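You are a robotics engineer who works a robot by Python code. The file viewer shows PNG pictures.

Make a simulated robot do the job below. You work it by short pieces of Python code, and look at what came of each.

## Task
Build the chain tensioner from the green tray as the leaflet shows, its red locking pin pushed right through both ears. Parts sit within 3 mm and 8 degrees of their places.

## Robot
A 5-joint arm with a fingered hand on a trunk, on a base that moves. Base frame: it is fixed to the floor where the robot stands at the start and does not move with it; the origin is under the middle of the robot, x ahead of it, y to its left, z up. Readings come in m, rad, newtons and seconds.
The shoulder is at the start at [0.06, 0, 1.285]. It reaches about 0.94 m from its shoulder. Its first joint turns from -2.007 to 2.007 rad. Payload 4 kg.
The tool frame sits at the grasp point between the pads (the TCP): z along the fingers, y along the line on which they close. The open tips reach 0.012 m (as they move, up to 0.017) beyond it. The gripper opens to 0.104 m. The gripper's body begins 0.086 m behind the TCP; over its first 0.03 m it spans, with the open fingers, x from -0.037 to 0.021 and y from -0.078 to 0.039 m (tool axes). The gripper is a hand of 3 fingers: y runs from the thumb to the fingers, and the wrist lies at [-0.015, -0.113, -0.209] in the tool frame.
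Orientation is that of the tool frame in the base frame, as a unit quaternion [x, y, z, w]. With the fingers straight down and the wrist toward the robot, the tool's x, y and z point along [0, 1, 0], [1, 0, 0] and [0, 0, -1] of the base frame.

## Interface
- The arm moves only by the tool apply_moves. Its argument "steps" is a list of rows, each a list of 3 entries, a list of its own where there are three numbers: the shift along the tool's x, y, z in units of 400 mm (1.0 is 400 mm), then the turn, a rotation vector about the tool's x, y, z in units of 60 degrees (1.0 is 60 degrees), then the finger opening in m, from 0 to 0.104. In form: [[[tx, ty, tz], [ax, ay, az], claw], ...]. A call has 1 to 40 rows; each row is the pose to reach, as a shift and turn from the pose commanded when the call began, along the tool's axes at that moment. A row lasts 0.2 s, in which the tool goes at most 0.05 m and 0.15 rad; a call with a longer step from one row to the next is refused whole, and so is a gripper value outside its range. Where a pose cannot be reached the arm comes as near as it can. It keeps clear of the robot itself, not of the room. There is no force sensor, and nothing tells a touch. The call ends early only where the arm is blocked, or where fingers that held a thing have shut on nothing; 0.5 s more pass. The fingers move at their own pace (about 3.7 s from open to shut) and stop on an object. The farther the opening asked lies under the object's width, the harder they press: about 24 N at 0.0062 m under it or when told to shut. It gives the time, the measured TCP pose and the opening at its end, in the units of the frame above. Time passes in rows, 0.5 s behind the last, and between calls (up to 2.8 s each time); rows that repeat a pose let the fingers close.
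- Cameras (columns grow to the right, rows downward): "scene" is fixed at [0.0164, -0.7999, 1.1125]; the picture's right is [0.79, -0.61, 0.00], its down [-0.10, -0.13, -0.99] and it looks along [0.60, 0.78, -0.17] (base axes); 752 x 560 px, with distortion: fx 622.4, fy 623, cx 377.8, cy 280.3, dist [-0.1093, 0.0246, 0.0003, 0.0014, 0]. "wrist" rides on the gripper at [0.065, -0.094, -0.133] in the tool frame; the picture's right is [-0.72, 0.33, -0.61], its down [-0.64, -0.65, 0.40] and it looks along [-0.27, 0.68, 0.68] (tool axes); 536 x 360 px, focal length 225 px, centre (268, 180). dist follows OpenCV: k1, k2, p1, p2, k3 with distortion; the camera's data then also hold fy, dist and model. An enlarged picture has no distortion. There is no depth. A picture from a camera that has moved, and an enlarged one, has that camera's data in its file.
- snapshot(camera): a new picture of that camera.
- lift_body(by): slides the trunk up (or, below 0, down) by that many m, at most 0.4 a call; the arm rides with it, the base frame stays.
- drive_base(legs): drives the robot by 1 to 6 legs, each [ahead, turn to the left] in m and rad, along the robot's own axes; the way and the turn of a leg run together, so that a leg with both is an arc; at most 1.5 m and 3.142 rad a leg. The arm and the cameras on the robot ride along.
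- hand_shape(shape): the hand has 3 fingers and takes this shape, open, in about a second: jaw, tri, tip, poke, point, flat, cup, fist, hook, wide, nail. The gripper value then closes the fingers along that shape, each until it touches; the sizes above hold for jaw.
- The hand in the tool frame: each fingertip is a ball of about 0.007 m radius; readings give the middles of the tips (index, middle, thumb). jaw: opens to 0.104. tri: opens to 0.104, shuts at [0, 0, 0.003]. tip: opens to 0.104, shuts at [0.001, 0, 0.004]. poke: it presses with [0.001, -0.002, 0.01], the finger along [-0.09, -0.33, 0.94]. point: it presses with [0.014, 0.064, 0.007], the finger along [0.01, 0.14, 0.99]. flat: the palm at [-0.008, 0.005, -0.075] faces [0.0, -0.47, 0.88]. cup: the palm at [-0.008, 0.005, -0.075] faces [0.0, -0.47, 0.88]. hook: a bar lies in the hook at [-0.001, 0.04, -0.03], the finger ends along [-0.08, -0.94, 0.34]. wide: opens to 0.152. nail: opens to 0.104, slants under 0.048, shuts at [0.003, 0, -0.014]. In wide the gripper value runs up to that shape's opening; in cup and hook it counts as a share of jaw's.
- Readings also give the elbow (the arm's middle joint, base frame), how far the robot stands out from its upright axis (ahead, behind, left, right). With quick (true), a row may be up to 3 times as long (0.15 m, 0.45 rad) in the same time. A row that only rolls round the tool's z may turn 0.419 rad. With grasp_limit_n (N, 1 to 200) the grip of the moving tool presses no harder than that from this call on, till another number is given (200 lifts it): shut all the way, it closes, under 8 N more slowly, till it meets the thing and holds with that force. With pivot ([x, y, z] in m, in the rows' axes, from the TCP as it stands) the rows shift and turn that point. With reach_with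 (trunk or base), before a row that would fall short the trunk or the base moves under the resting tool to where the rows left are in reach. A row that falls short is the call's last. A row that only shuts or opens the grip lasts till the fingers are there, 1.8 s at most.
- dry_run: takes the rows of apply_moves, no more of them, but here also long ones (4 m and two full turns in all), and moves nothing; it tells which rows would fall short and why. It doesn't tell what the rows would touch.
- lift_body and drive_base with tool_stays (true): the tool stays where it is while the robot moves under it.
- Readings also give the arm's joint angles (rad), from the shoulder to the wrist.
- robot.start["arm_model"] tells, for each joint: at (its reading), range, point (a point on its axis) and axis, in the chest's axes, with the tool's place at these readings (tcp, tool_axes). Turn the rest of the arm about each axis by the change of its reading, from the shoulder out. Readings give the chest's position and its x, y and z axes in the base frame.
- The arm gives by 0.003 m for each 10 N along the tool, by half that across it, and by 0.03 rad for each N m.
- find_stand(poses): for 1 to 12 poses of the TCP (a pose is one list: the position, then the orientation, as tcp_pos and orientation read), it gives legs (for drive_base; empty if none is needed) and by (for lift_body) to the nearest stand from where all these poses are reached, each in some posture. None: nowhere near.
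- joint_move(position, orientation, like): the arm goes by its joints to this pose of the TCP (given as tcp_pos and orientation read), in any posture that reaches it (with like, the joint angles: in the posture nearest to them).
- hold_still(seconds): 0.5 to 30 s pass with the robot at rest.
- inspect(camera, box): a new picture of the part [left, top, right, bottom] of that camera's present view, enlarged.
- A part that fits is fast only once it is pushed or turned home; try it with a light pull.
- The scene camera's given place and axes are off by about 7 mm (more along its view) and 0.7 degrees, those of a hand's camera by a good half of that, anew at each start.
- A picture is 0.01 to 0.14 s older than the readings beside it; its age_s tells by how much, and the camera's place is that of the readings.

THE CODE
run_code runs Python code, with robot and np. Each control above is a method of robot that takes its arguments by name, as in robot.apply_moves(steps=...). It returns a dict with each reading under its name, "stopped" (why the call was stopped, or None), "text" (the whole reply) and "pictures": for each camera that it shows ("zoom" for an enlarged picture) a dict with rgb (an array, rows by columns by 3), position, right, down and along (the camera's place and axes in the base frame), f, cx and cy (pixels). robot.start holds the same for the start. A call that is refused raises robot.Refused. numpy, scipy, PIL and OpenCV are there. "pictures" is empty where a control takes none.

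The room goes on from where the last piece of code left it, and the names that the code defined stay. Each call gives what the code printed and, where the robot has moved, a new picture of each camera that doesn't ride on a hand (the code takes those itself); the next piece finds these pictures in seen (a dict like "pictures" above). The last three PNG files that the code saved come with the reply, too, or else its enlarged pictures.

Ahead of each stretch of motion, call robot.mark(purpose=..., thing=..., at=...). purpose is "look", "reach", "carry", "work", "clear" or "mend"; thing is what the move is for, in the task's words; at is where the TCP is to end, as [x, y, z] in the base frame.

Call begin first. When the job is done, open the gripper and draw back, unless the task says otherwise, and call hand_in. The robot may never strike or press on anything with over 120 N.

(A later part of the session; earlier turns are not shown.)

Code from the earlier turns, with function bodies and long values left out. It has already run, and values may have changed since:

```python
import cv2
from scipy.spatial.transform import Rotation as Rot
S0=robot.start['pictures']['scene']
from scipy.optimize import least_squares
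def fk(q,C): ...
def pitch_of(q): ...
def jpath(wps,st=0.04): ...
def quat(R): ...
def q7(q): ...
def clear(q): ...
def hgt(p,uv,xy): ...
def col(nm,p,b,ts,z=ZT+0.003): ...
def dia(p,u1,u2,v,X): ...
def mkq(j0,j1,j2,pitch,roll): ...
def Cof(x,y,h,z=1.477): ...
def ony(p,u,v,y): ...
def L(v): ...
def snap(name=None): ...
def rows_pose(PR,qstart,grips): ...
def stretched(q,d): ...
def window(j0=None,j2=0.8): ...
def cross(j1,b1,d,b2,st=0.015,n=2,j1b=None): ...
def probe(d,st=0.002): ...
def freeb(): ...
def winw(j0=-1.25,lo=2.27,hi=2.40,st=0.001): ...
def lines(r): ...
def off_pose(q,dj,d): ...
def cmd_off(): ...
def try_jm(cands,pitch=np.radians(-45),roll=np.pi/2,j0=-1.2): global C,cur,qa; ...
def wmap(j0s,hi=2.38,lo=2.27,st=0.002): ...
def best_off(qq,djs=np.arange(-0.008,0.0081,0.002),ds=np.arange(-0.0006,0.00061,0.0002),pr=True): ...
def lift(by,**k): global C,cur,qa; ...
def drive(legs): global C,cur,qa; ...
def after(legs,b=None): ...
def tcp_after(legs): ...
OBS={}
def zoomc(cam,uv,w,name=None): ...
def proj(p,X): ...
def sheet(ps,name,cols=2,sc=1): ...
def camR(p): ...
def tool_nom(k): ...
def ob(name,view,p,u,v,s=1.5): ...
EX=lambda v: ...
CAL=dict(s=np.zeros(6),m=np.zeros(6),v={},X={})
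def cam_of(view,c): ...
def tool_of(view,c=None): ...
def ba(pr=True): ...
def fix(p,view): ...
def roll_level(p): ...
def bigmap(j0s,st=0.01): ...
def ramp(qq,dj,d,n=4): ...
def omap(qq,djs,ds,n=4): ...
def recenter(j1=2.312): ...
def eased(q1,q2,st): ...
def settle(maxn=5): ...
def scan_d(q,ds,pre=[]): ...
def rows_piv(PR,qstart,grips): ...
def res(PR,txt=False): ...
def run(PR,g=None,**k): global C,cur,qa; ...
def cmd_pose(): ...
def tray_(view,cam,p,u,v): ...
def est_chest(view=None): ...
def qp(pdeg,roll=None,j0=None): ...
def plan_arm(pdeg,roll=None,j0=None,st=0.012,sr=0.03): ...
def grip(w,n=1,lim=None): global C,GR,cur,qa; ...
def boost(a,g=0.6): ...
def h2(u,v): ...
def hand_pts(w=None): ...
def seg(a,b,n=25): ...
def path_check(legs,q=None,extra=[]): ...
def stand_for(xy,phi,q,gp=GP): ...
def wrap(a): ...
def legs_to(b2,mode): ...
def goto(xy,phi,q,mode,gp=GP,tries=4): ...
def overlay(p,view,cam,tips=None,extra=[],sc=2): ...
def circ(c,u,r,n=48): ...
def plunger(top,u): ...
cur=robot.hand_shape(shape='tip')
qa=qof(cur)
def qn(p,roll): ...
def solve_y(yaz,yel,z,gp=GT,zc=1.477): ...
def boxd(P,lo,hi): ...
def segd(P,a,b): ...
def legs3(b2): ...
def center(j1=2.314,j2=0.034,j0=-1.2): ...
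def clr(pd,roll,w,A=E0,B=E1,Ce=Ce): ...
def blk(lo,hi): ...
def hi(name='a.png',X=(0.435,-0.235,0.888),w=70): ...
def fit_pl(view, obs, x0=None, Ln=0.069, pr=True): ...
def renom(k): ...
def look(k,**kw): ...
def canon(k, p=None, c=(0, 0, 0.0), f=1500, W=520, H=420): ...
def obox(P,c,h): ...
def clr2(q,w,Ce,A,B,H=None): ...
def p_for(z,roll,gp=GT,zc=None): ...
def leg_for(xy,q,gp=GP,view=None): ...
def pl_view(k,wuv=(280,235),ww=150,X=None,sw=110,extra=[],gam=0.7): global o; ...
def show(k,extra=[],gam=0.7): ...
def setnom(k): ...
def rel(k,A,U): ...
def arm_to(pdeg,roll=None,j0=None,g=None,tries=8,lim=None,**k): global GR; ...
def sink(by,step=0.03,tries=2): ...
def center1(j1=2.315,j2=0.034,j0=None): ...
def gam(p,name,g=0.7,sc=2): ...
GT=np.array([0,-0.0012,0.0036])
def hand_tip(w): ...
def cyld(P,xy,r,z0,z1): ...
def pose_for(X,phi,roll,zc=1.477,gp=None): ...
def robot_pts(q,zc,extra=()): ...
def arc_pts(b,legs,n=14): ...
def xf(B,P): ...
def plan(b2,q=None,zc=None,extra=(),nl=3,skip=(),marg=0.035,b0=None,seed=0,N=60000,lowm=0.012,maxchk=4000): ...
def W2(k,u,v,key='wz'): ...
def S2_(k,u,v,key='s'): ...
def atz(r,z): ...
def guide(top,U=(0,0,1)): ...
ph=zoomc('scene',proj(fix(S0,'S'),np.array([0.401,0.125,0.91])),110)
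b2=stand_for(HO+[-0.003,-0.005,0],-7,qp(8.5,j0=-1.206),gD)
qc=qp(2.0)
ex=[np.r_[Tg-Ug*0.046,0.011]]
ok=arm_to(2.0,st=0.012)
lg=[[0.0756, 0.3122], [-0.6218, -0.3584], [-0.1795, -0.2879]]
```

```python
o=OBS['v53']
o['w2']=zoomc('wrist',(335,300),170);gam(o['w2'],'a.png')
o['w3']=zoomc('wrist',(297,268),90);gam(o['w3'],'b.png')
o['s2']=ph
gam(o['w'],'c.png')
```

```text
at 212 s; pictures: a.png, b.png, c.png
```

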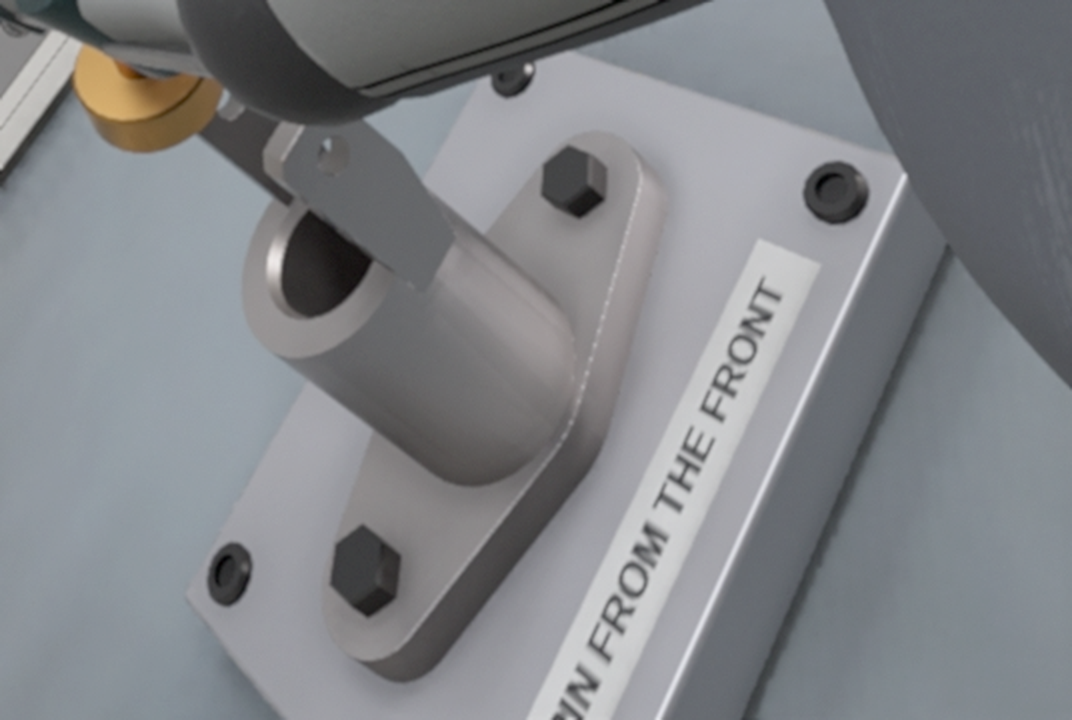

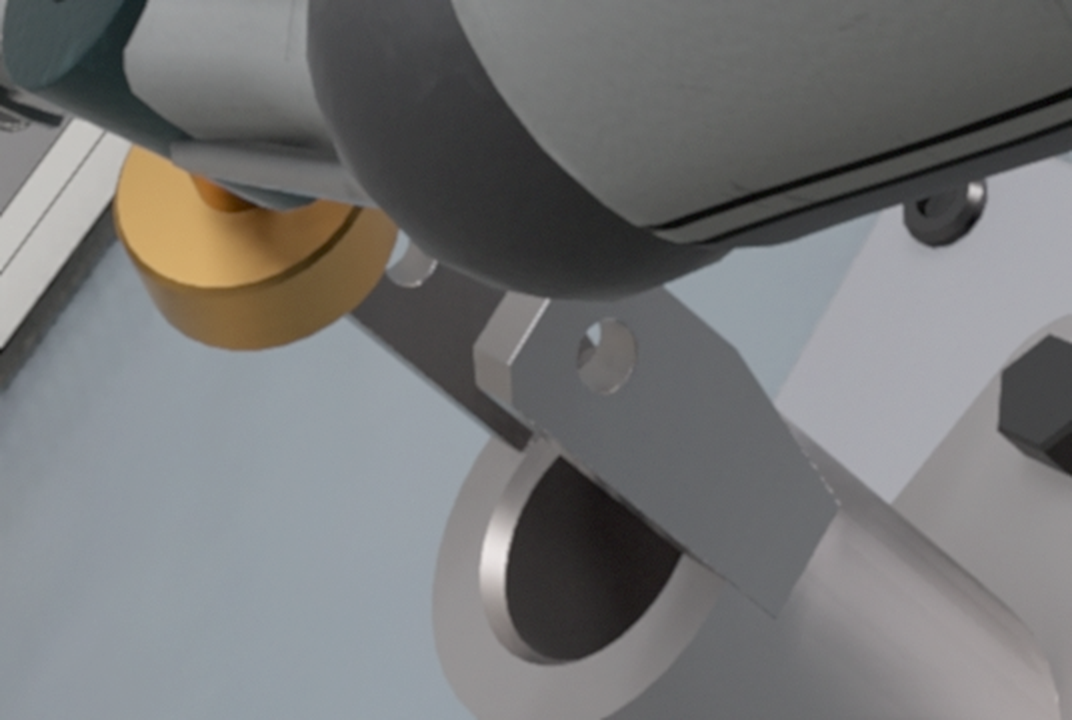

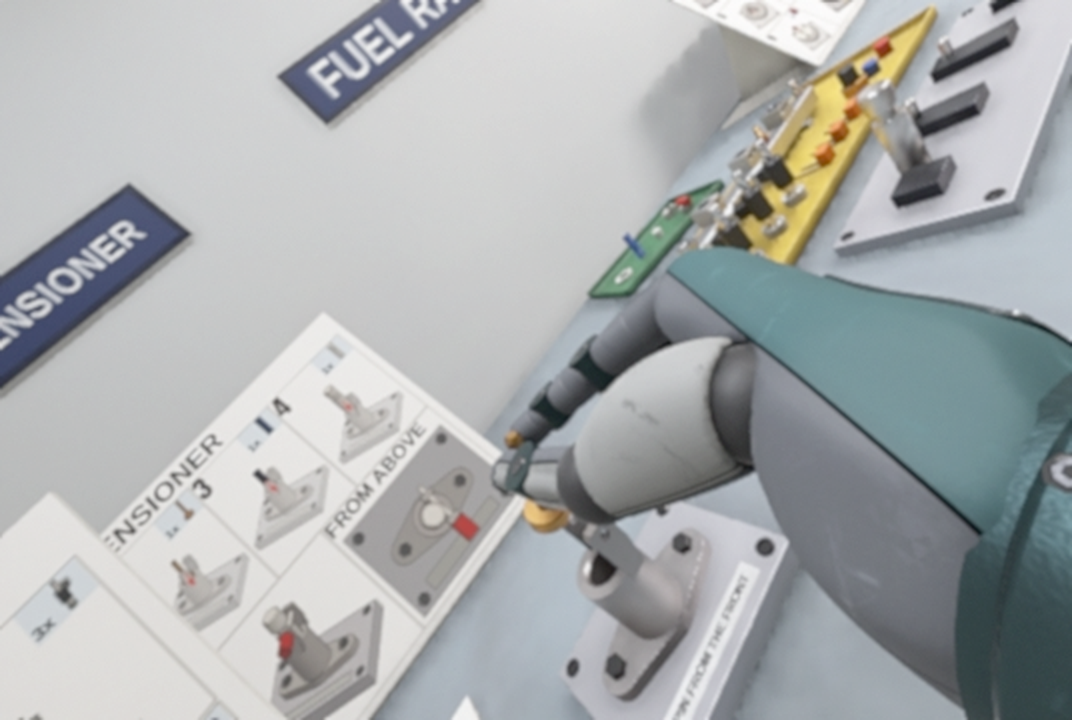

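```python
HN=['x','y','yaw','zt','Ro','Rc','Rb','dc','zh','ey','eo','ei','sx','sy','zs','by','zb','zeb','eyr','eyl','zk','eyk']
H0=np.array([0.401,0.125,0.06,0.922,0.0165,0.012,0.0105,0.0015,0.9405,-0.009,0.02,0.015,0.038,0.05,0.8775,0.028,0.888,0.916,-0.013,-0.003,0.93,-0.015])
def hpts(h):
    d=dict(zip(HN,h));Rz=Rot.from_euler('z',d['yaw']).as_matrix();O=np.array([d['x'],d['y'],0]);W=lambda *p:O+Rz@np.array(p)
    return d,W,dict(FL=W(-d['sx'],d['sy'],d['zs']),FR=W(-d['sx'],-d['sy'],d['zs']),RR=W(d['sx'],-d['sy'],d['zs']),RL=W(d['sx'],d['sy'],d['zs']),
      h1=W(-d['eo'],d['ey'],d['zh']),h2=W(d['ei'],d['ey'],d['zh']),bR=W(0,-d['by'],d['zb']),bL=W(0,d['by'],d['zb']),
      ebr=W(-d['eo'],d['eyr'],d['zeb']),ebl=W(-d['eo'],d['eyl'],d['zeb']),ek=W(-d['eo'],d['eyk'],d['zk']),
      ebr_i=W(-d['ei'],d['eyr'],d['zeb']),e2br=W(d['ei'],d['eyr'],d['zeb']),e2br_o=W(d['eo'],d['eyr'],d['zeb']))
def hres(h,r,kind,PP=None):
    d,W,P=hpts(h) if PP is None else PP;oo,dd=r;dd=dd/np.linalg.norm(dd);Z=np.array([0,0,1.])
    if kind in P:
        e=np.cross(P[kind]-oo,dd);return list(e)
    if kind=='sil':n=np.cross(dd,Z);return [abs((W(0,0,0)-oo)@n)/np.linalg.norm(n)-d['Ro']]
    z=d['zt']-(d['dc'] if kind=='Rb' else 0);X=oo+dd*(z-oo[2])/dd[2];e=X-W(0,0,z);n=e/np.linalg.norm(e);t=np.cross(Z,n);m=np.cross(t,dd);m/=np.linalg.norm(m)
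    return [(np.linalg.norm(e)-d[kind])*abs(m@n)]
HS=[('FL',306,799),('FR',686,964),('RR',1260,863),('h1',653,310),('h2',883,283),('bR',906,790),('ebr',676,531),('ebr_i',711,528),('e2br',905,501),('e2br_o',941,497),('ek',683,400),('sil',612,470),('sil',626,790),('sil',912,540),('sil',919,770),('Ro',780,479),('Ro',790,425),('Rc',862,447),('Rc',770,431),('Rc',770,468),('Rb',770,448)]
HW={'v53':[('w2',)+a for a in [('FR',831,189),('RL',225,572),('bR',566,179),('bL',357,568),('sil',300,372),('sil',430,467),('sil',480,235),('sil',550,298)]]+
 [('w3',)+a for a in [('RR',938,200),('h1',607,356),('h2',412,254),('ebr',839,510),('ebl',776,616),('ek',738,350),('Ro',433,600),('Ro',450,515),('Ro',490,440),('Ro',470,715),('Ro',660,685),('Ro',715,600),('Rc',480,590),('Rc',495,510),('Rc',520,460),('Rc',550,665),('Rc',620,638),('Rc',680,555),('Rb',507,580),('Rb',520,515),('Rb',550,465),('Rb',525,645)]]}
def wray(k,key,u,v,dv):
    old=CAL['v'].get(k);CAL['v'][k]=dv;r=W2(k,u,v,key)
    if old is None:CAL['v'].pop(k)
    else:CAL['v'][k]=old
    return r
SR=[S2_('v53',u,v,'s2') for _,u,v in HS]
def f(x):
    h=x[:22];dv=x[22:28];PP=hpts(h);r=[]
    for rr,a in zip(SR,HS):r+=hres(h,rr,a[0],PP)
    for key,kind,u,v in HW['v53']:r+=hres(h,wray('v53',key,u,v,dv),kind,PP)
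    return np.r_[np.array(r)/0.0002,dv[:3]/[0.0015,0.0015,0.0008],dv[3:]/0.003]
s=least_squares(f,np.r_[H0,np.zeros(6)],x_scale=1e-3);HM=s.x[:22]
print({k:round(v,4) for k,v in zip(HN,HM)},s.x[22:]);print((s.fun*0.2).round(2))
```

```text
{'x': np.float64(0.4015), 'y': np.float64(0.1252), 'yaw': np.float64(0.0666), 'zt': np.float64(0.9223), 'Ro': np.float64(0.0167), 'Rc': np.float64(0.0115), 'Rb': np.float64(0.0102), 'dc': np.float64(0.0016), 'zh': np.float64(0.9422), 'ey': np.float64(-0.0093), 'eo': np.float64(0.0169), 'ei': np.float64(0.0121), 'sx': np.float64(0.036), 'sy': np.float64(0.0509), 'zs': np.float64(0.8761), 'by': np.float64(0.0338), 'zb': np.float64(0.887), 'zeb': np.float64(0.9165), 'eyr': np.float64(-0.0119), 'eyl': np.float64(-0.0024), 'zk': np.float64(0.9325), 'eyk': np.float64(-0.016)} [ 0.001  -0.0003  0.0004 -0.0009 -0.0012 -0.0014]
[ 0.02 -0.01 -0.02 -0.13  0.08  0.11  0.08 -0.05 -0.03  0.02  0.01  0.1   0.02  0.03  0.22  0.34 -0.14  0.03  0.13 -0.11 -0.26 -0.07  0.05  0.11 -0.   -0.03
 -0.15 -0.1   0.03 -0.05  0.14 -0.04  0.08  0.12  0.15  0.23  0.02  0.34 -0.16  0.17  0.13 -0.01 -0.06 -0.11 -0.14 -0.05 -0.05  0.   -0.05  0.19  0.19  0.16
  0.2   0.32  0.26 -0.19 -0.65  0.01 -0.4   0.03  0.09  0.01 -0.05 -0.05 -0.06 -0.03  0.08 -0.06  0.11  0.1   0.11  0.   -0.13  0.01 -0.03  0.18 -0.06  0.01
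  0.09  0.06  0.22  0.52 -0.01  0.05  0.04  0.26 -0.21 -0.11 -0.22 -0.19  0.06  0.19  0.    0.13 -0.04  0.11 -0.06 -0.08 -0.09]
at 212 s; pictures: none, as the robot has not moved
```

```python
CAL['v']['v53']=s.x[22:28].copy()
HD,HWf,HP=hpts(HM);HR=Rot.from_euler('z',HD['yaw']).as_matrix();HO=np.array([HD['x'],HD['y'],HD['zt']])
def hf(X):return (np.array(X)-[HO[0],HO[1],0])@HR
def hmodel():
    W=HWf;d=HD;out=[circ(HO,np.array([0,0,1.]),d['Ro']),circ(HO,np.array([0,0,1.]),d['Rc'])]
    for x in (-d['eo'],d['ei']):
        out.append(np.array([W(x,y,z) for y,z in [(d['eyl'],d['zeb']),(d['eyr'],d['zeb']),(d['eyk'],d['zk']),(d['eyk'],0.947),(d['eyk']+0.002,0.949),(d['eyl']-0.002,0.949),(d['eyl'],0.947),(d['eyl'],d['zeb'])]]))
        out.append(circ(W(x,d['ey'],d['zh']),HR[:,0],0.0025))
    return out
T,U=fit_pl('v53',[('w',291,93,'c',0,0),('w',326,335,'r',0.0428,0.0099),('w',385,374,'r',0.0428,0.0099),('w',345,366,'r',0.0428,0.0099),('w',435,356,'r',0.0428,0.0099),('w',395,404,'r',0.049,0.0099),('w',440,391,'r',0.049,0.0099),('w',365,396,'r',0.049,0.0099),
 ('s',673,347,'s',0,0.0035),('s',696,420,'s',0,0.0035),('s',646,425,'s',0,0.0035),('s',607,475,'s',0,0.0099),('s',752,430,'s',0,0.0099),('s',673,431,'c',0.042,0),('s',670,513,'r',0.050,0.009),('s',710,392,'r',0.042,0.0093)],[0.37,0.11,1.01,-0.4,-0.2],Ln=0.05)
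Tg,Ug=(lambda pt,Rt:(Rt.T@(T-pt),Rt.T@U))(*tool_of('v53'))
print('disc',hf(T-U*0.046),'U',U@HR,'ang',np.degrees(np.arctan2(-Ug[2],Ug[0])))
show('v53',guide(T,U)+hmodel())
```

```text
res [ 0.06  0.27  0.08  0.18  0.31  0.09  0.2   0.03  0.06  0.03  0.17 -0.22 -0.33  0.38 -0.06 -0.24  0.1   0.01  0.26  0.16]
top [0.372  0.1095 1.0124] bottom [0.3907 0.1229 0.968 ] az -144.4 el 62.6 lowest 0.963648895242704
tool: top [ 0.008   0.0014 -0.0006] axis [ 0.8687  0.0477 -0.493 ]
  tip along -0.0086 off -0.0004 side 0.0075
  tip along -0.0098 off 0.0002 side -0.0113
disc [-0.0125 -0.0026  0.9716] U [-0.3908 -0.2423  0.888 ] ang 29.576151631630797
at 212 s; pictures: b.png, c.png
```

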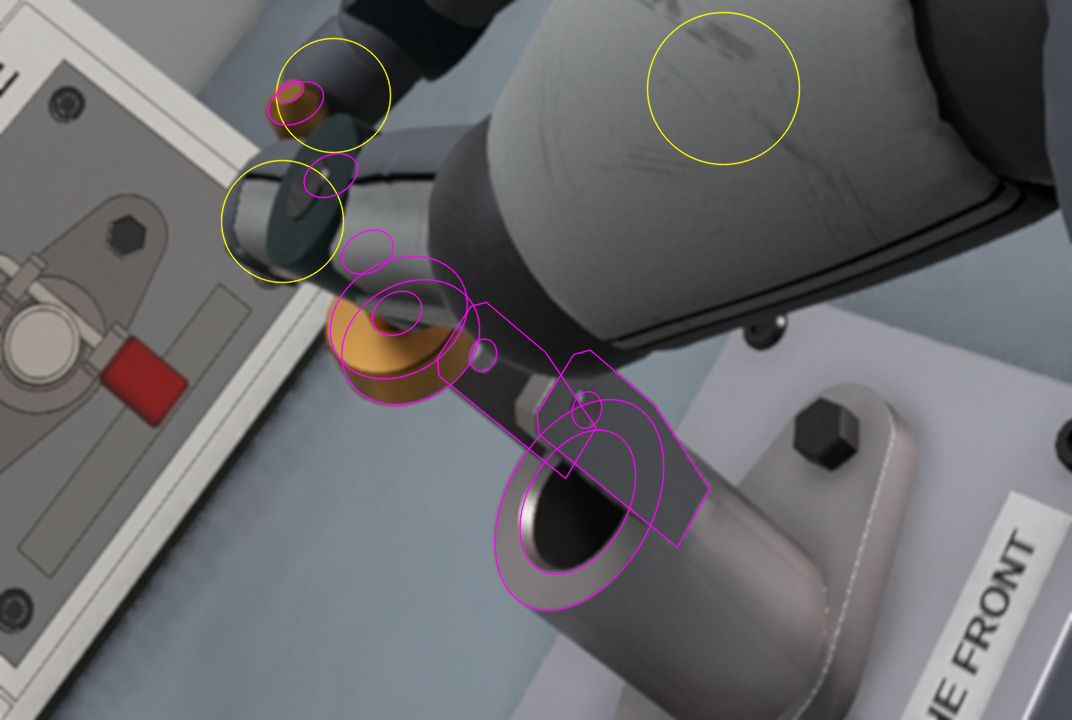

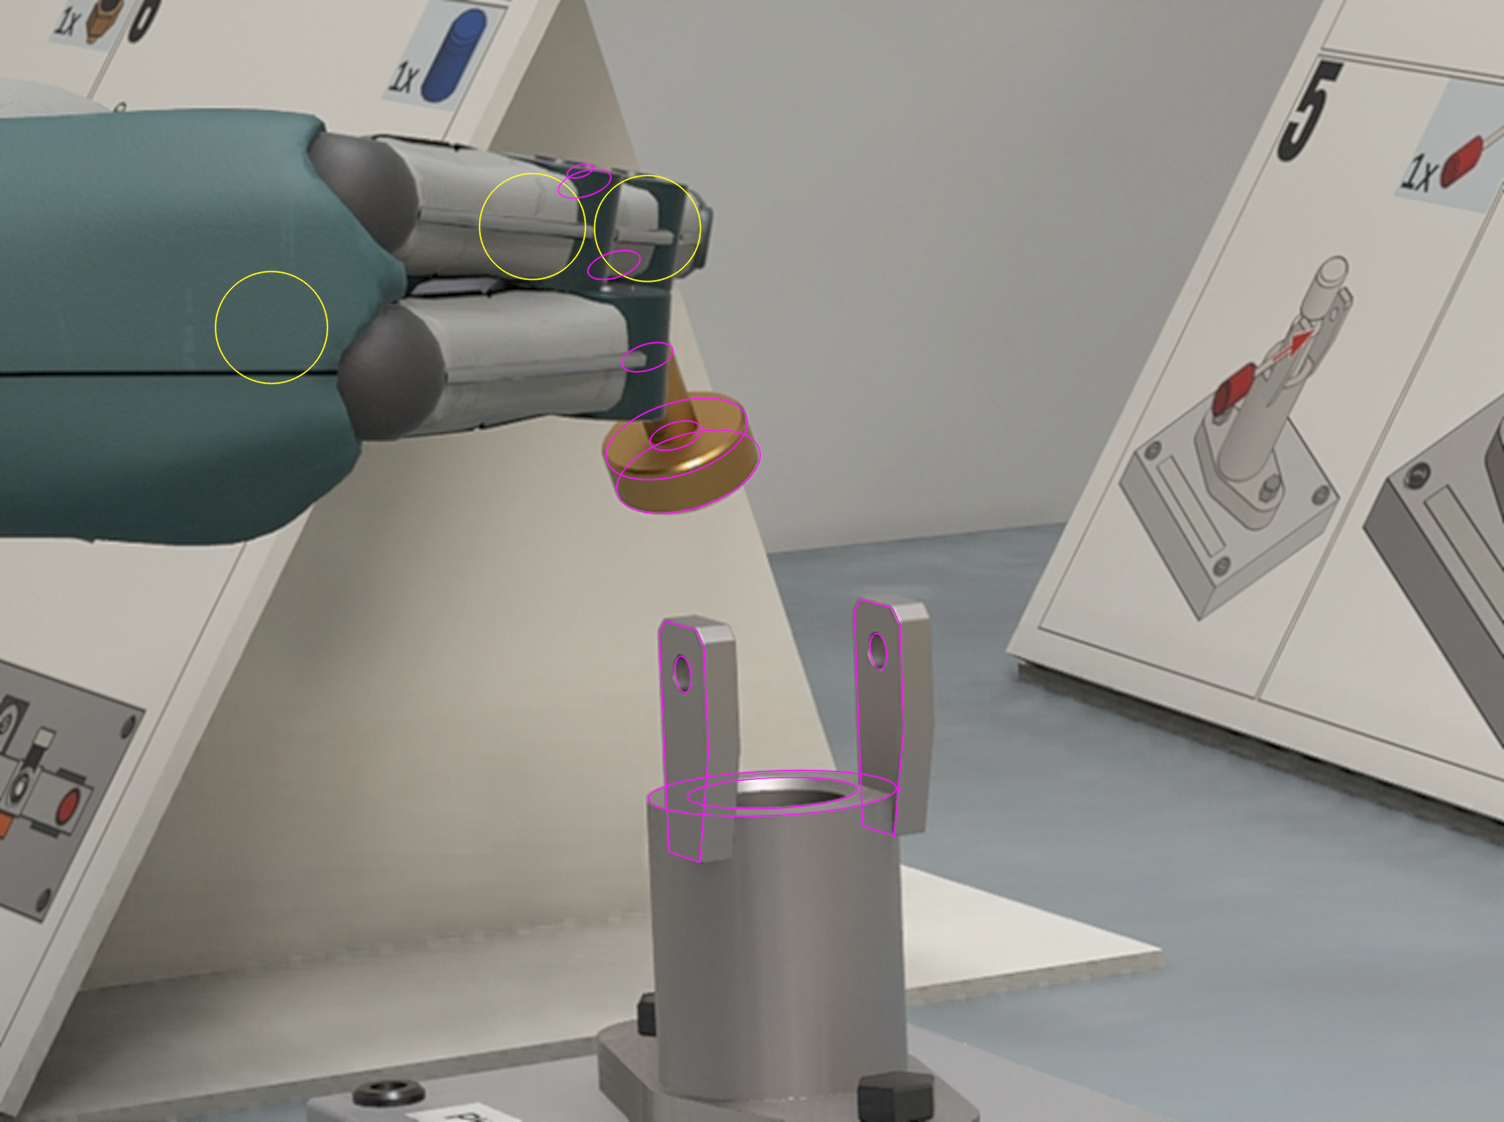

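```python
def ear_d(P):
    # signed-ish distance of housing-frame points to the two ears
    out=[]
    for xc in (-0.0145,0.0145):
        q=np.abs(P-[xc,-0.0092,0.9325])-[0.0024,0.0068,0.0165]
        out.append((np.linalg.norm(np.maximum(q,0),axis=1)+np.minimum(q.max(1),0)).min())
    return np.array(out)
GPTS=np.concatenate([circ(Tg-Ug*h,Ug,r,72) for h,r in ((0.0427,0.0099),(0.044,0.0099),(0.0455,0.0099),(0.047,0.0099),(0.0493,0.0099),(0.05,0.0092))])
Ce=est_chest('v53');gDc=Tg-Ug*0.046
def rl(p,dr=0.0):return roll_level(np.radians(p))-dr
q7=qp(7.0,rl(7.0,0.045));pp,R=fk(q7,Ce);d7=hf(pp+R@gDc);print(d7)
for tx in (-0.002,-0.001,0,0.001):
    off=np.array([tx,-0.0055,d7[2]])-d7;print('tx',tx)
    for t in np.linspace(0.4,1,7):
        q=qa+(q7-qa)*t;pp,R=fk(q,Ce);P=hf(pp+GPTS@R.T)+off
        print('  p %.1f'%np.degrees(pitch_of(q)),(hf(pp+R@gDc)+off).round(4),(ear_d(P)*1000).round(1),'lead z %.4f'%P[P[:,0].argmax(),2])
```

```text
[-0.017 -0.004  0.944]
tx -0.002
  p 3.9 [ 0.001  -0.0046  0.9604] [6.9 9.2] lead z 0.9608
  p 4.5 [ 0.0006 -0.0047  0.9577] [5. 7.] lead z 0.9579
  p 5.0 [ 0.0001 -0.0049  0.9549] [3.6 5. ] lead z 0.9550
  p 5.5 [-0.0004 -0.005   0.9522] [2.2 3.3] lead z 0.9522
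  p 6.0 [-0.0009 -0.0052  0.9494] [0.9 2.6] lead z 0.9493
  p 6.5 [-0.0014 -0.0053  0.9467] [0.2 3.1] lead z 0.9465
  p 7.0 [-0.002  -0.0055  0.944 ] [-0.3  3.7] lead z 0.9436
tx -0.001
  p 3.9 [ 0.002  -0.0046  0.9604] [7.7 8.7] lead z 0.9608
  p 4.5 [ 0.0016 -0.0047  0.9577] [5.9 6.5] lead z 0.9579
  p 5.0 [ 0.0011 -0.0049  0.9549] [4.5 4.4] lead z 0.9550
  p 5.5 [ 0.0006 -0.005   0.9522] [3.2 2.5] lead z 0.9522
  p 6.0 [ 0.0001 -0.0052  0.9494] [1.8 1.6] lead z 0.9493
  p 6.5 [-0.0004 -0.0053  0.9467] [1.2 2.1] lead z 0.9465
  p 7.0 [-0.001  -0.0055  0.944 ] [0.7 2.7] lead z 0.9436
tx 0
  p 3.9 [ 0.003  -0.0046  0.9604] [8.5 8.3] lead z 0.9608
  p 4.5 [ 0.0026 -0.0047  0.9577] [6.9 6. ] lead z 0.9579
  p 5.0 [ 0.0021 -0.0049  0.9549] [5.5 3.8] lead z 0.9550
  p 5.5 [ 0.0016 -0.005   0.9522] [4.1 1.8] lead z 0.9522
  p 6.0 [ 0.0011 -0.0052  0.9494] [2.8 0.6] lead z 0.9493
  p 6.5 [ 0.0006 -0.0053  0.9467] [2.2 1.1] lead z 0.9465
  p 7.0 [ 0.     -0.0055  0.944 ] [1.7 1.7] lead z 0.9436
tx 0.001
  p 3.9 [ 0.004  -0.0046  0.9604] [9.4 7.9] lead z 0.9608
  p 4.5 [ 0.0036 -0.0047  0.9577] [7.8 5.6] lead z 0.9579
  p 5.0 [ 0.0031 -0.0049  0.9549] [6.4 3.3] lead z 0.9550
  p 5.5 [ 0.0026 -0.005   0.9522] [5.1 1.2] lead z 0.9522
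  p 6.0 [ 0.0021 -0.0052  0.9494] [ 3.8 -0.1] lead z 0.9493
  p 6.5 [ 0.0016 -0.0053  0.9467] [3.2 0.1] lead z 0.9465
  p 7.0 [ 0.001  -0.0055  0.944 ] [2.7 0.7] lead z 0.9436
at 212 s; pictures: none, as the robot has not moved
```

```python
def Kof(p):return np.array([[p['f'],0,p['cx']],[0,p.get('fy',p['f']),p['cy']],[0,0,1]])
def plane_patch(pf,X,e1,e2,half,res):
    n=int(round(2*half/res))+1;R=np.c_[pf['right'],pf['down'],pf['along']]
    A=np.c_[e1*res,e2*res,X-half*(e1+e2)-pf['position']];Hm=Kof(pf)@R.T@A
    g=cv2.cvtColor(np.array(pf['rgb']),cv2.COLOR_RGB2GRAY).astype(np.float32)
    return cv2.warpPerspective(g,Hm,(n,n),flags=cv2.INTER_LINEAR|cv2.WARP_INVERSE_MAP,borderValue=-1000)
ex_,ey_,ez_=HR.T
FEAT={'h1':(HP['h1'],ey_,ez_,0.004,'w3'),'bR':(HP['bR'],ex_,ey_,0.006,'w2'),'bL':(HP['bL'],ex_,ey_,0.006,'w2'),'FR':(HP['FR'],ex_,ey_,0.006,'w2'),'RL':(HP['RL'],ex_,ey_,0.006,'w2'),
      'rim':(HWf(0.002,0.009,HD['zt']),ex_,ey_,0.008,'w2')}
for i,(u,v) in enumerate([(750,330),(690,450),(620,580)]):FEAT['lab%d'%i]=(atz(W2('v53',u,v,'w2'),0.8752),ex_,ey_,0.006,'w2')
def reg(k,keys=('wz',),pr=True,thr=0.8):
    tool_of(k);dv=CAL['v'].get(k,CAL['v']['v53']).copy()
    for it in range(2):
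        CAL['v'][k]=dv;ob=[]
        for key in keys:
            pf=fix(OBS[k][key],k)
            for n,(X,e1,e2,half,rk) in FEAT.items():
                m=0.005 if it==0 else 0.0015;res_=0.0001
                A=plane_patch(fix(OBS['v53'][rk],'v53'),X,e1,e2,half,res_);B=plane_patch(pf,X,e1,e2,half+m,res_)
                if A.min()<0 or (B<0).mean()>0.1:continue
                B[B<0]=B[B>=0].mean()
                c=cv2.matchTemplate(B,A,cv2.TM_CCOEFF_NORMED);j,i=np.unravel_index(c.argmax(),c.shape)
                if c.max()<thr or i in(0,c.shape[1]-1) or j in(0,c.shape[0]-1):continue
                uv=proj(pf,X+e1*(i*res_-m)+e2*(j*res_-m));ob.append((n,key,X,(uv+0.5)*2-0.5,c.max()))
        def f(d):
            r=[]
            for n,key,X,uv,_ in ob:
                oo,dd=wray(k,key,*uv,d);r+=list(np.cross(X-oo,dd/np.linalg.norm(dd)))
            d0=CAL['v']['v53']
            return np.r_[np.array(r)/0.00015,(d-d0)[:3]/[0.003,0.003,0.001],(d-d0)[3:]/0.002]
        s=least_squares(f,dv,x_scale=1e-3,loss='soft_l1');dv=s.x
    CAL['v'][k]=dv
    if pr:print('reg',[(n,round(float(c),2),round(float(np.linalg.norm(s.fun[3*i:3*i+3])*0.15),2)) for i,(n,_,_,_,c) in enumerate(ob)],dv)
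def hview(k,part=None,wuv=(295,250),ww=170,zs=0.945,sw=110,w2=(330,280)):
    global o
    o=look(k,wuv=wuv,ww=ww,suv=proj(fix(S0,'S'),np.array([HO[0]-0.005,HO[1],zs])),sw=sw)
    o['w2']=zoomc('wrist',w2,190);reg(k,('wz','w2'))
    pt,Rt=tool_of(k);e=hmodel()
    if part is not None:
        fn,Tt,Ut,Ln=part;T=pt+Rt@Tt;U=Rt@Ut;e=e+fn(T,U);print('pred bottom',hf(T-U*Ln),'U',U@HR)
    print('pinch',hf(pt+Rt@GT),cur['fingertips'])
    show(k,e)
lg=leg_for(HWf(-0.0008,-0.0055,0),q7,gDc,'v53');print(lg)
drive([lg]);arm_to(4.7,rl(4.7,0.03),st=0.008)
hview('v54',(guide,Tg,Ug,0.046))
Ce=est_chest('v54');q7=qp(7.0,rl(7.0,0.045));pp,R=fk(q7,Ce);print(hf(pp+R@gDc))
```

```text
error radial 0.0162 left 0.0016  z 0.9440
[0.0442 0.0551]
drive [-0.365, 0.1801, -1.276] [-1.208  2.32   0.026 -0.742  1.545] [0.3898, 0.1112, 1.0027] [] dt 1.5
  rows 7 ok dj -0.002..0.007 bad 0 want -0.0019 use 0.0010 d 0.00020
[-1.208  2.307  0.051 -0.707  1.473] pitch 4.6 [0.3889, 0.1107, 0.9882] 0.0006 []
reg [('bR', 1.0, 0.07), ('rim', 0.99, 0.14), ('bR', 1.0, 0.07), ('bL', 0.98, 0.1), ('FR', 1.0, 0.08), ('RL', 1.0, 0.06), ('rim', 0.99, 0.08), ('lab0', 0.99, 0.01), ('lab1', 0.99, 0.01)] [ 0.0001  0.0001  0.0008  0.     -0.0017 -0.0009]
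pred bottom [ 0.0024 -0.0042  0.9559] U [-0.3252 -0.2075  0.9226]
pinch [-0.0109 -0.0102  0.9898] [[0.0004, 0.0084, 0.0041], [-0.0094, -0.0046, -0.0532], [-0.0002, -0.0104, 0.0038]]
[-0.0001 -0.0048  0.9435]
at 215 s; pictures: scene, a.png, b.png, c.png
```

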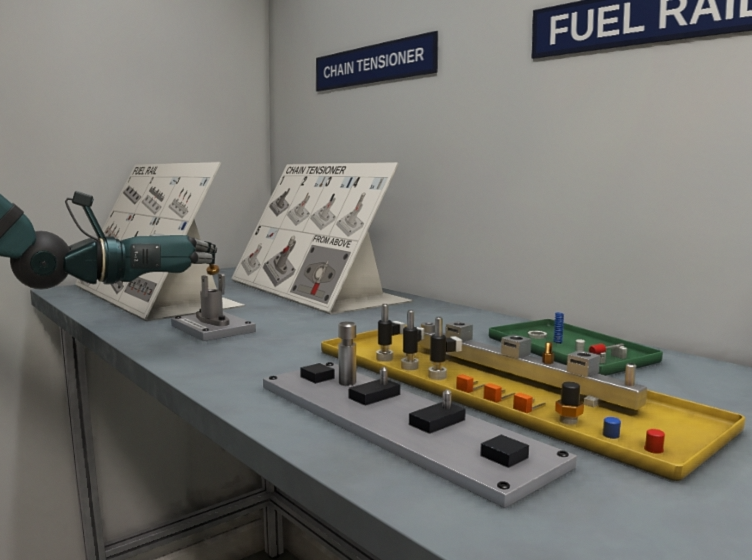

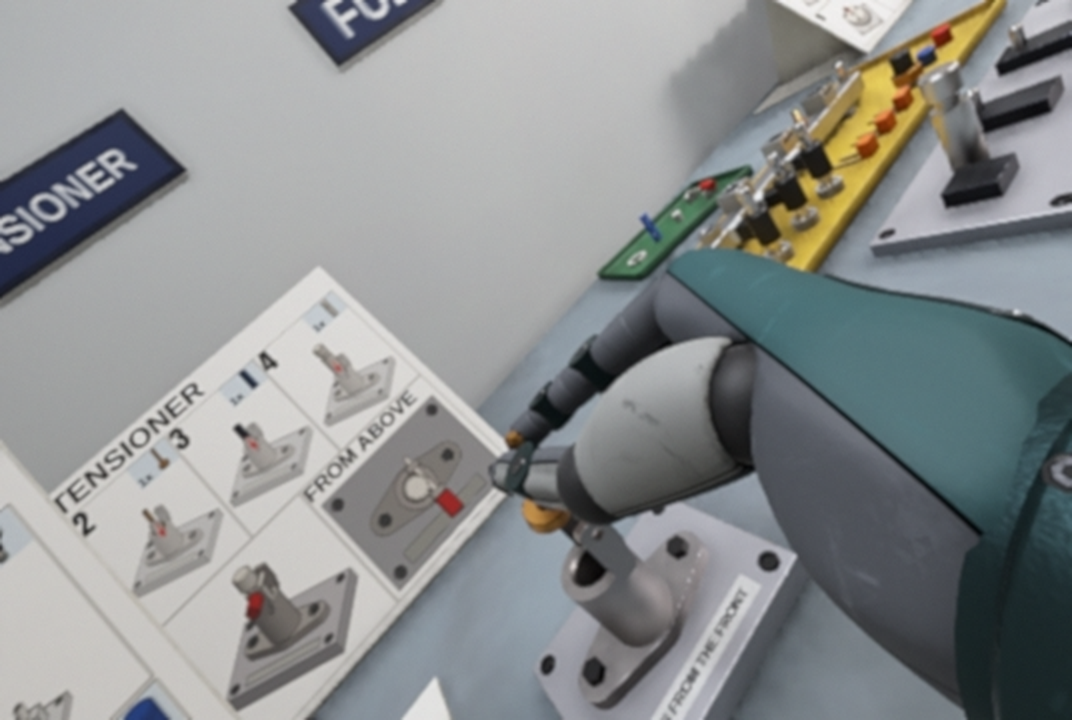

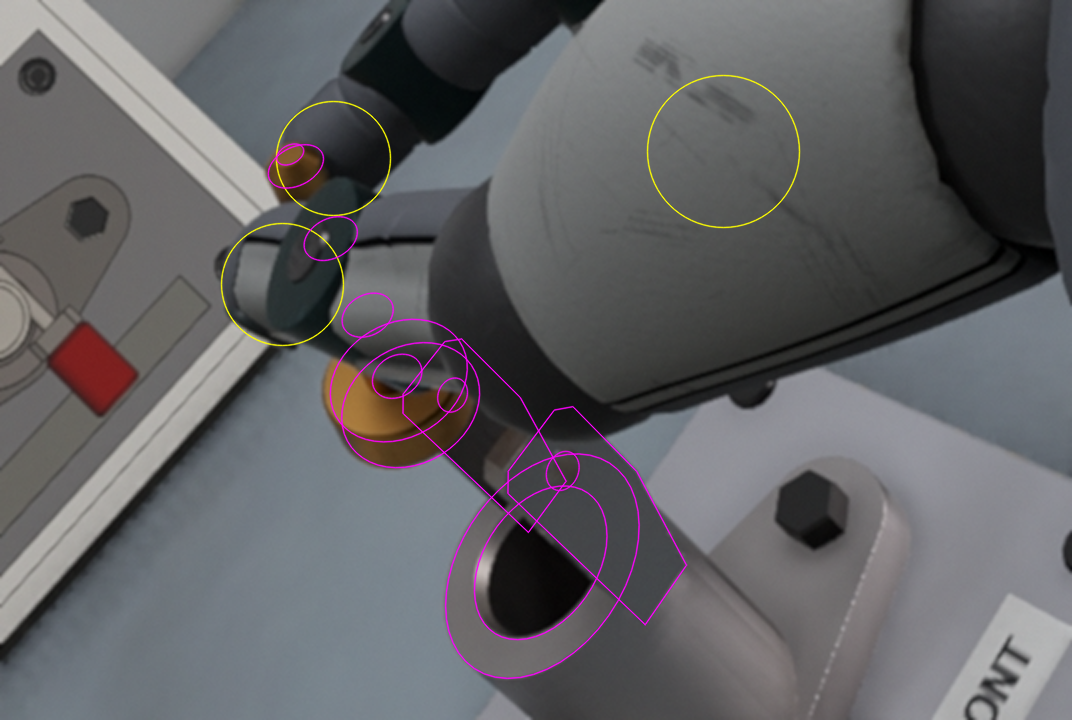

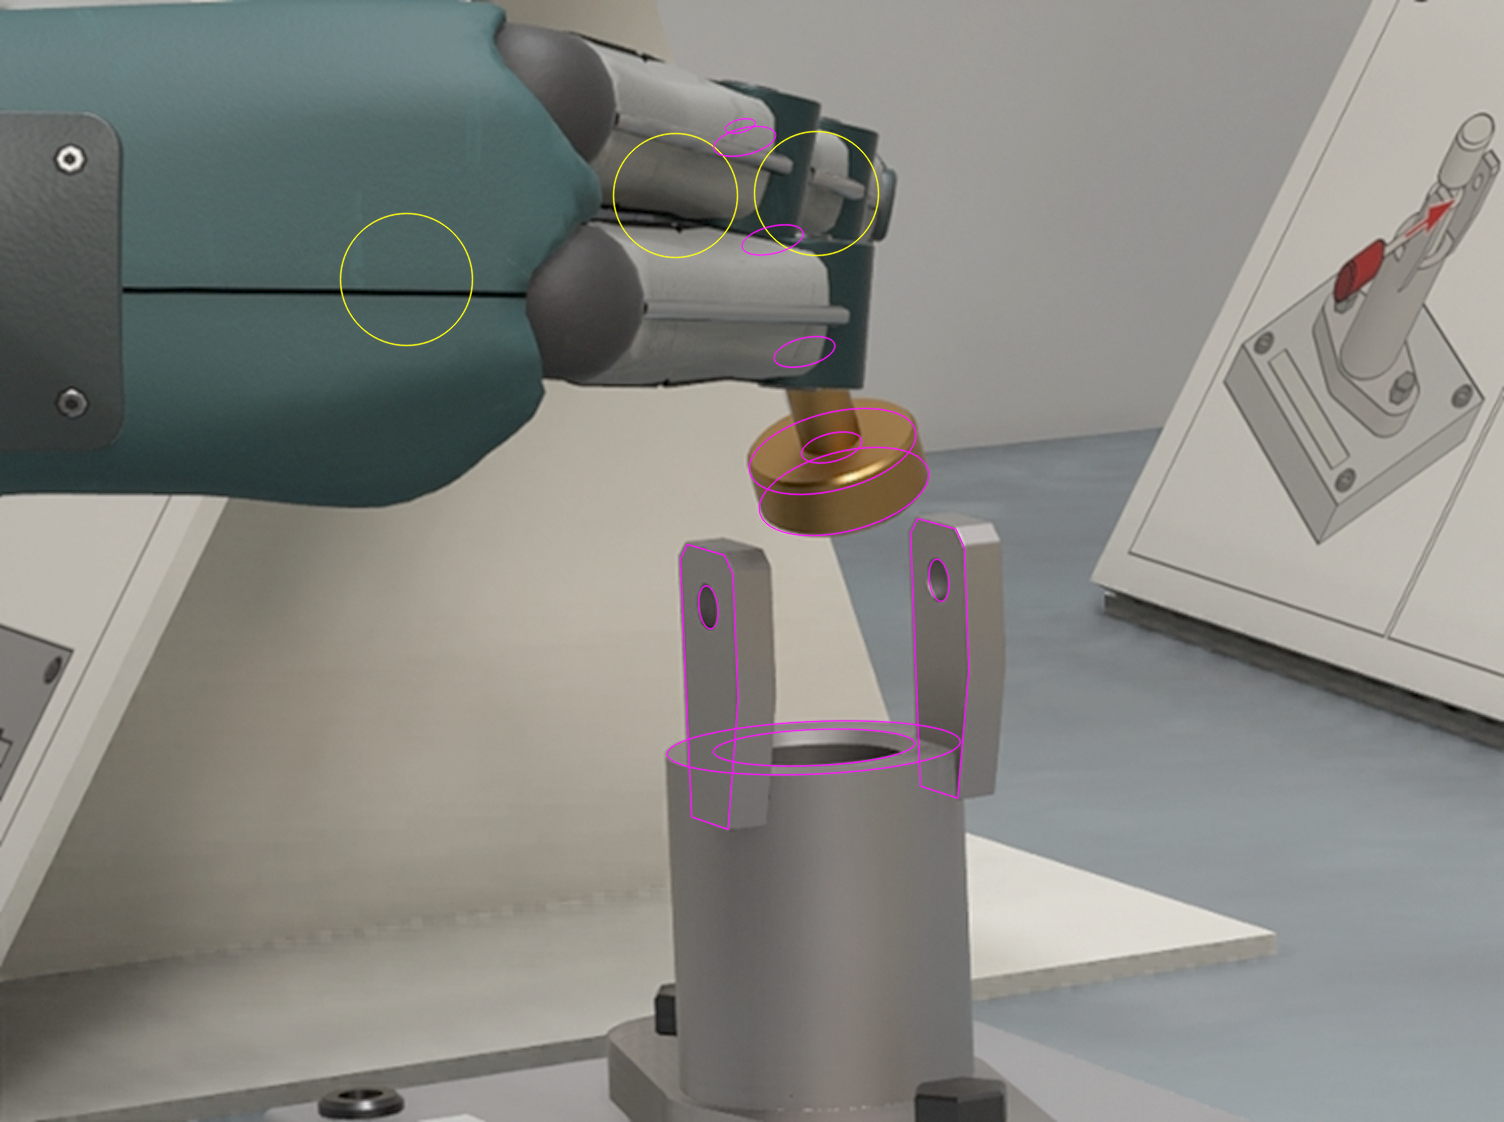

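```python
arm_to(7.2,rl(7.2,0.045),st=0.006)
hview('v55',(guide,Tg,Ug,0.046))
```

```text
rows 8 ok dj -0.003..0.001 bad 0 want -0.0017 use -0.0010 d -0.00053
[-1.208  2.307  0.049 -0.656  1.435] pitch 7.4 [0.3893, 0.1125, 0.9766] 0.0006 []
reg [('bR', 1.0, 0.09), ('FR', 0.99, 0.06), ('rim', 0.98, 0.12), ('lab0', 0.99, 0.03), ('bR', 1.0, 0.09), ('bL', 0.98, 0.08), ('FR', 1.0, 0.06), ('RL', 1.0, 0.08), ('rim', 0.98, 0.12), ('lab0', 0.99, 0.03), ('lab1', 0.98, 0.03), ('lab2', 0.98, 0.03)] [-0.0003 -0.0004  0.0013 -0.0005 -0.0021 -0.0004]
pred bottom [ 0.001  -0.0046  0.9428] U [-0.2746 -0.1789  0.9448]
pinch [-0.0105 -0.0095  0.9776] [[0.0004, 0.0084, 0.0041], [-0.0094, -0.0046, -0.0532], [-0.0002, -0.0104, 0.0038]]
at 217 s; pictures: scene, a.png, b.png, c.png
```

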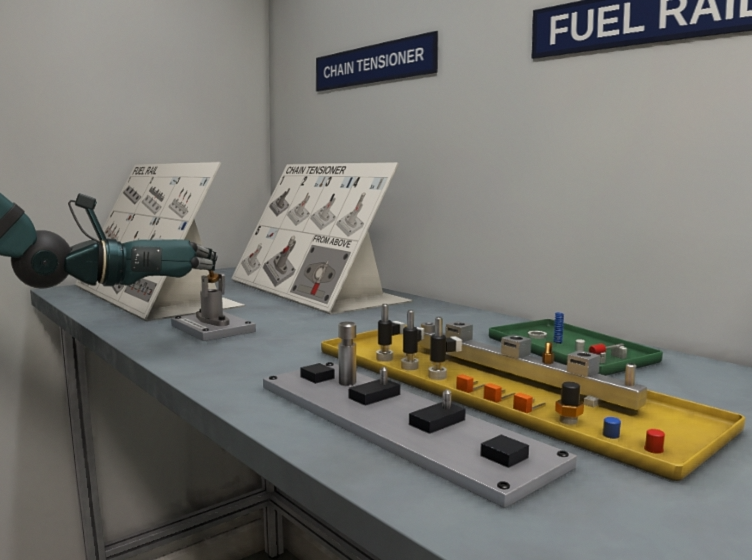

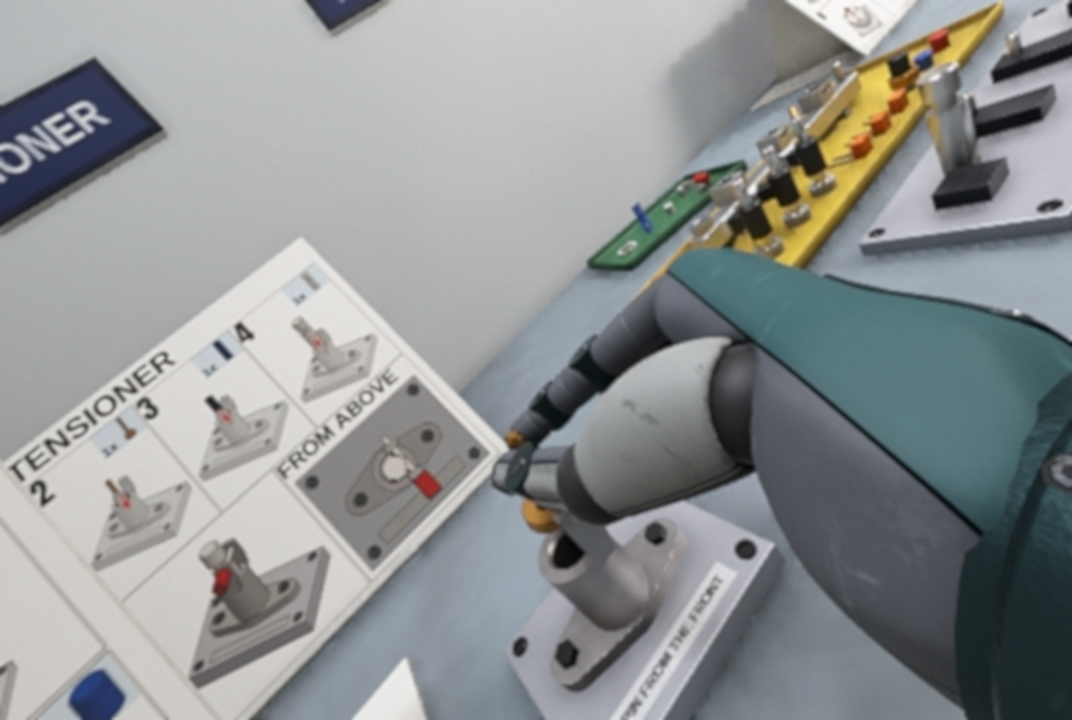

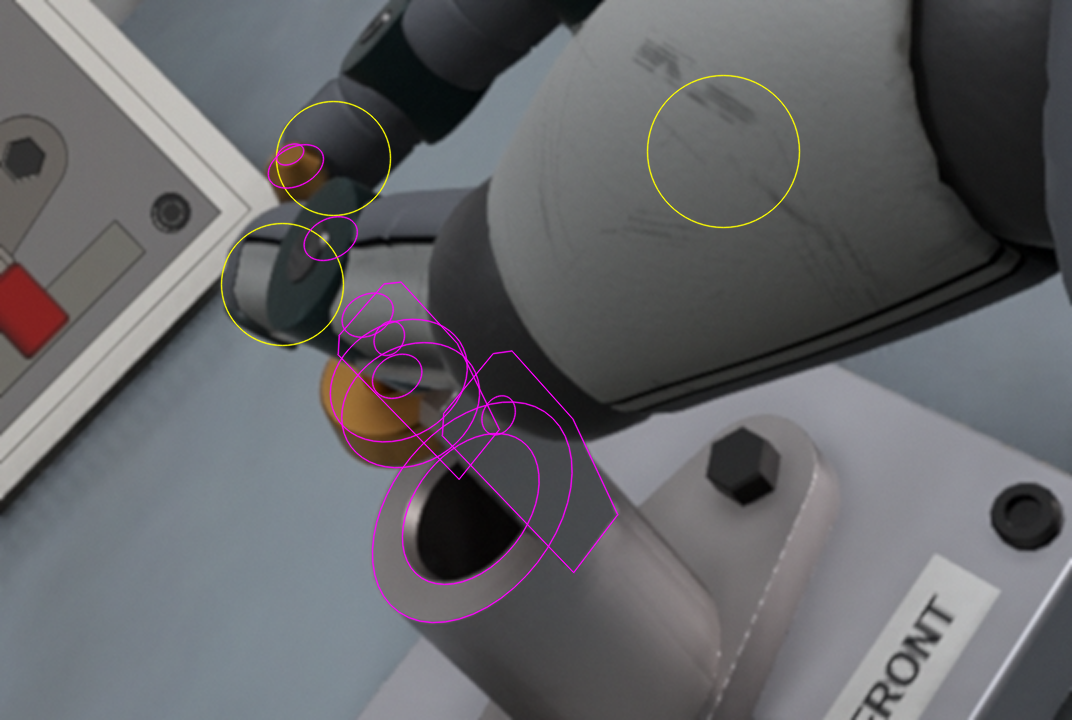

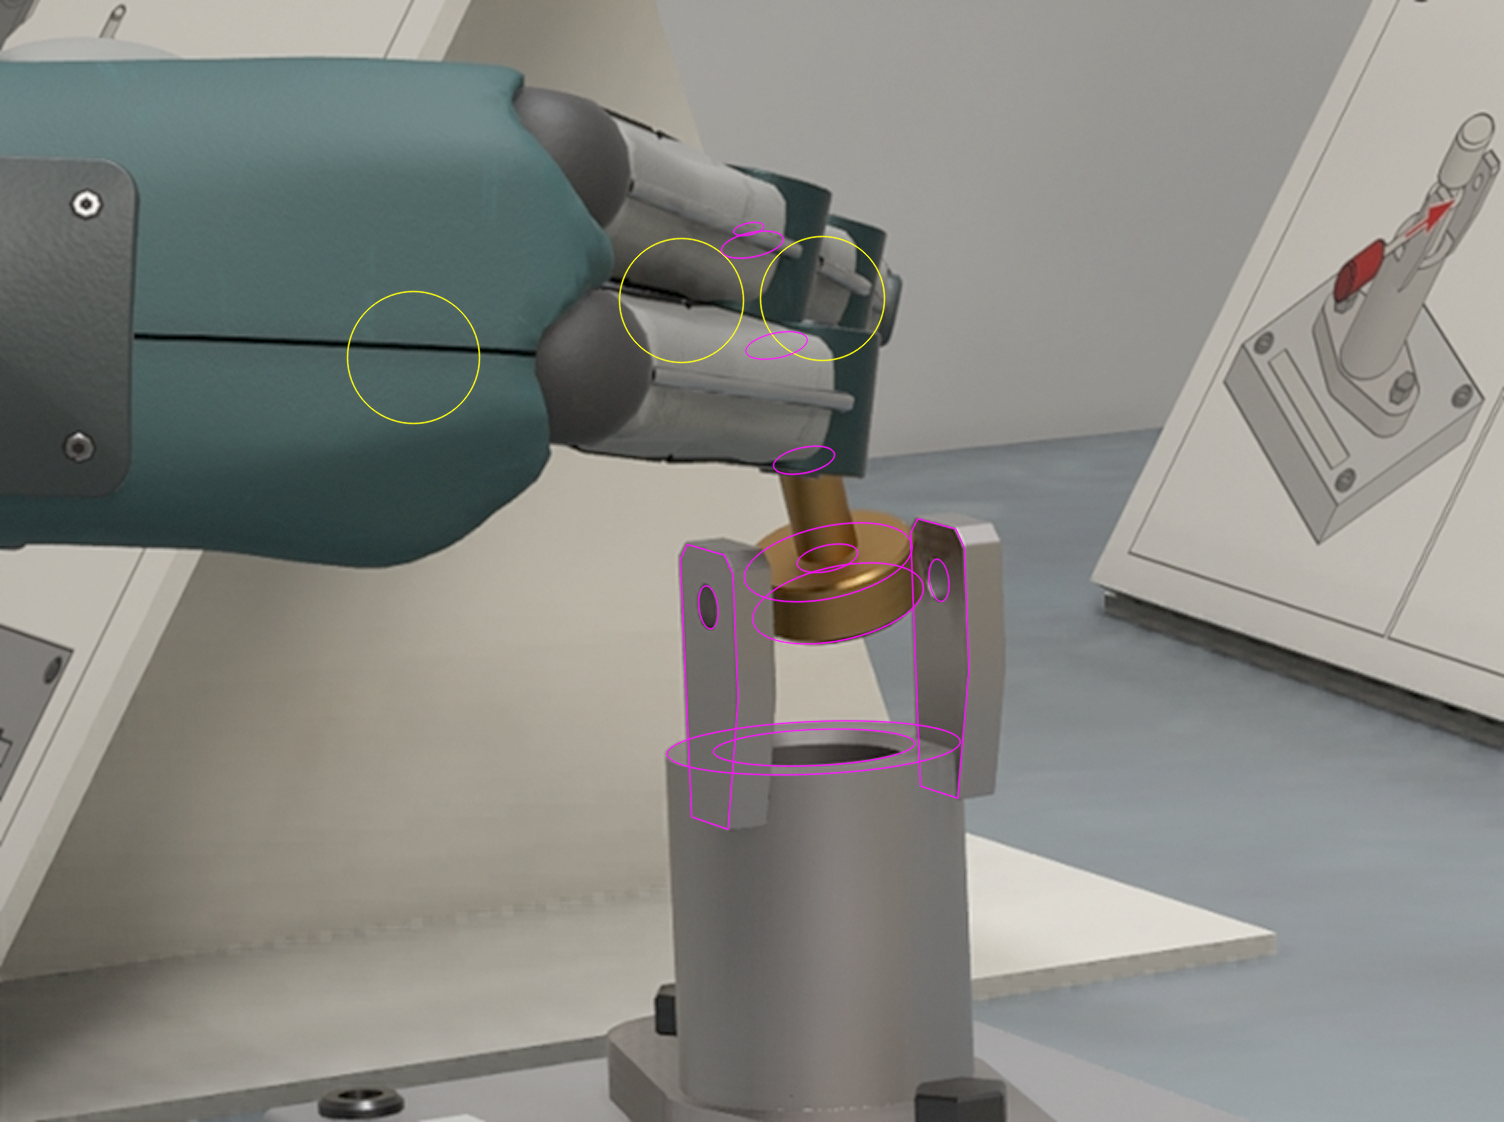

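```python
gP=Tg-Ug*0.009
pt,Rt=tool_of('v55');P0=hf(pt+Rt@gP);print(P0)
lg=leg_for(HWf(P0[0]+0.0105,P0[1]+0.0060,0),qa,gP,'v55');print(lg)
drive([lg])
hview('v56',(guide,Tg,Ug,0.046))
sheet([canon('v55'),canon('v56')],'a.png')
```

```text
[-0.0092 -0.0112  0.9778]
error radial 0.0096 left 0.0073  z 0.9778
[0.0255 0.0406]
drive [-0.3578, 0.1589, -1.231] [-1.208  2.311  0.04  -0.653  1.435] [0.3987, 0.1214, 0.9777] [] dt 1.4
reg [('bR', 0.99, 0.08), ('rim', 0.94, 0.16), ('lab0', 0.98, 0.03), ('bR', 0.99, 0.16), ('bL', 0.98, 0.09), ('FR', 0.9, 0.08), ('RL', 1.0, 0.09), ('rim', 0.94, 0.15), ('lab0', 0.98, 0.03), ('lab1', 0.99, 0.07), ('lab2', 0.97, 0.06)] [ 0.0003 -0.0006  0.0007 -0.0005 -0.0015 -0.0004]
pred bottom [0.0102 0.0041 0.9431] U [-0.2679 -0.1898  0.9446]
pinch [-0.0011 -0.0013  0.9779] [[0.0004, 0.0084, 0.0041], [-0.0094, -0.0046, -0.0532], [0.001, -0.0096, 0.0032]]
at 218 s; pictures: scene, b.png, c.png, a.png
```

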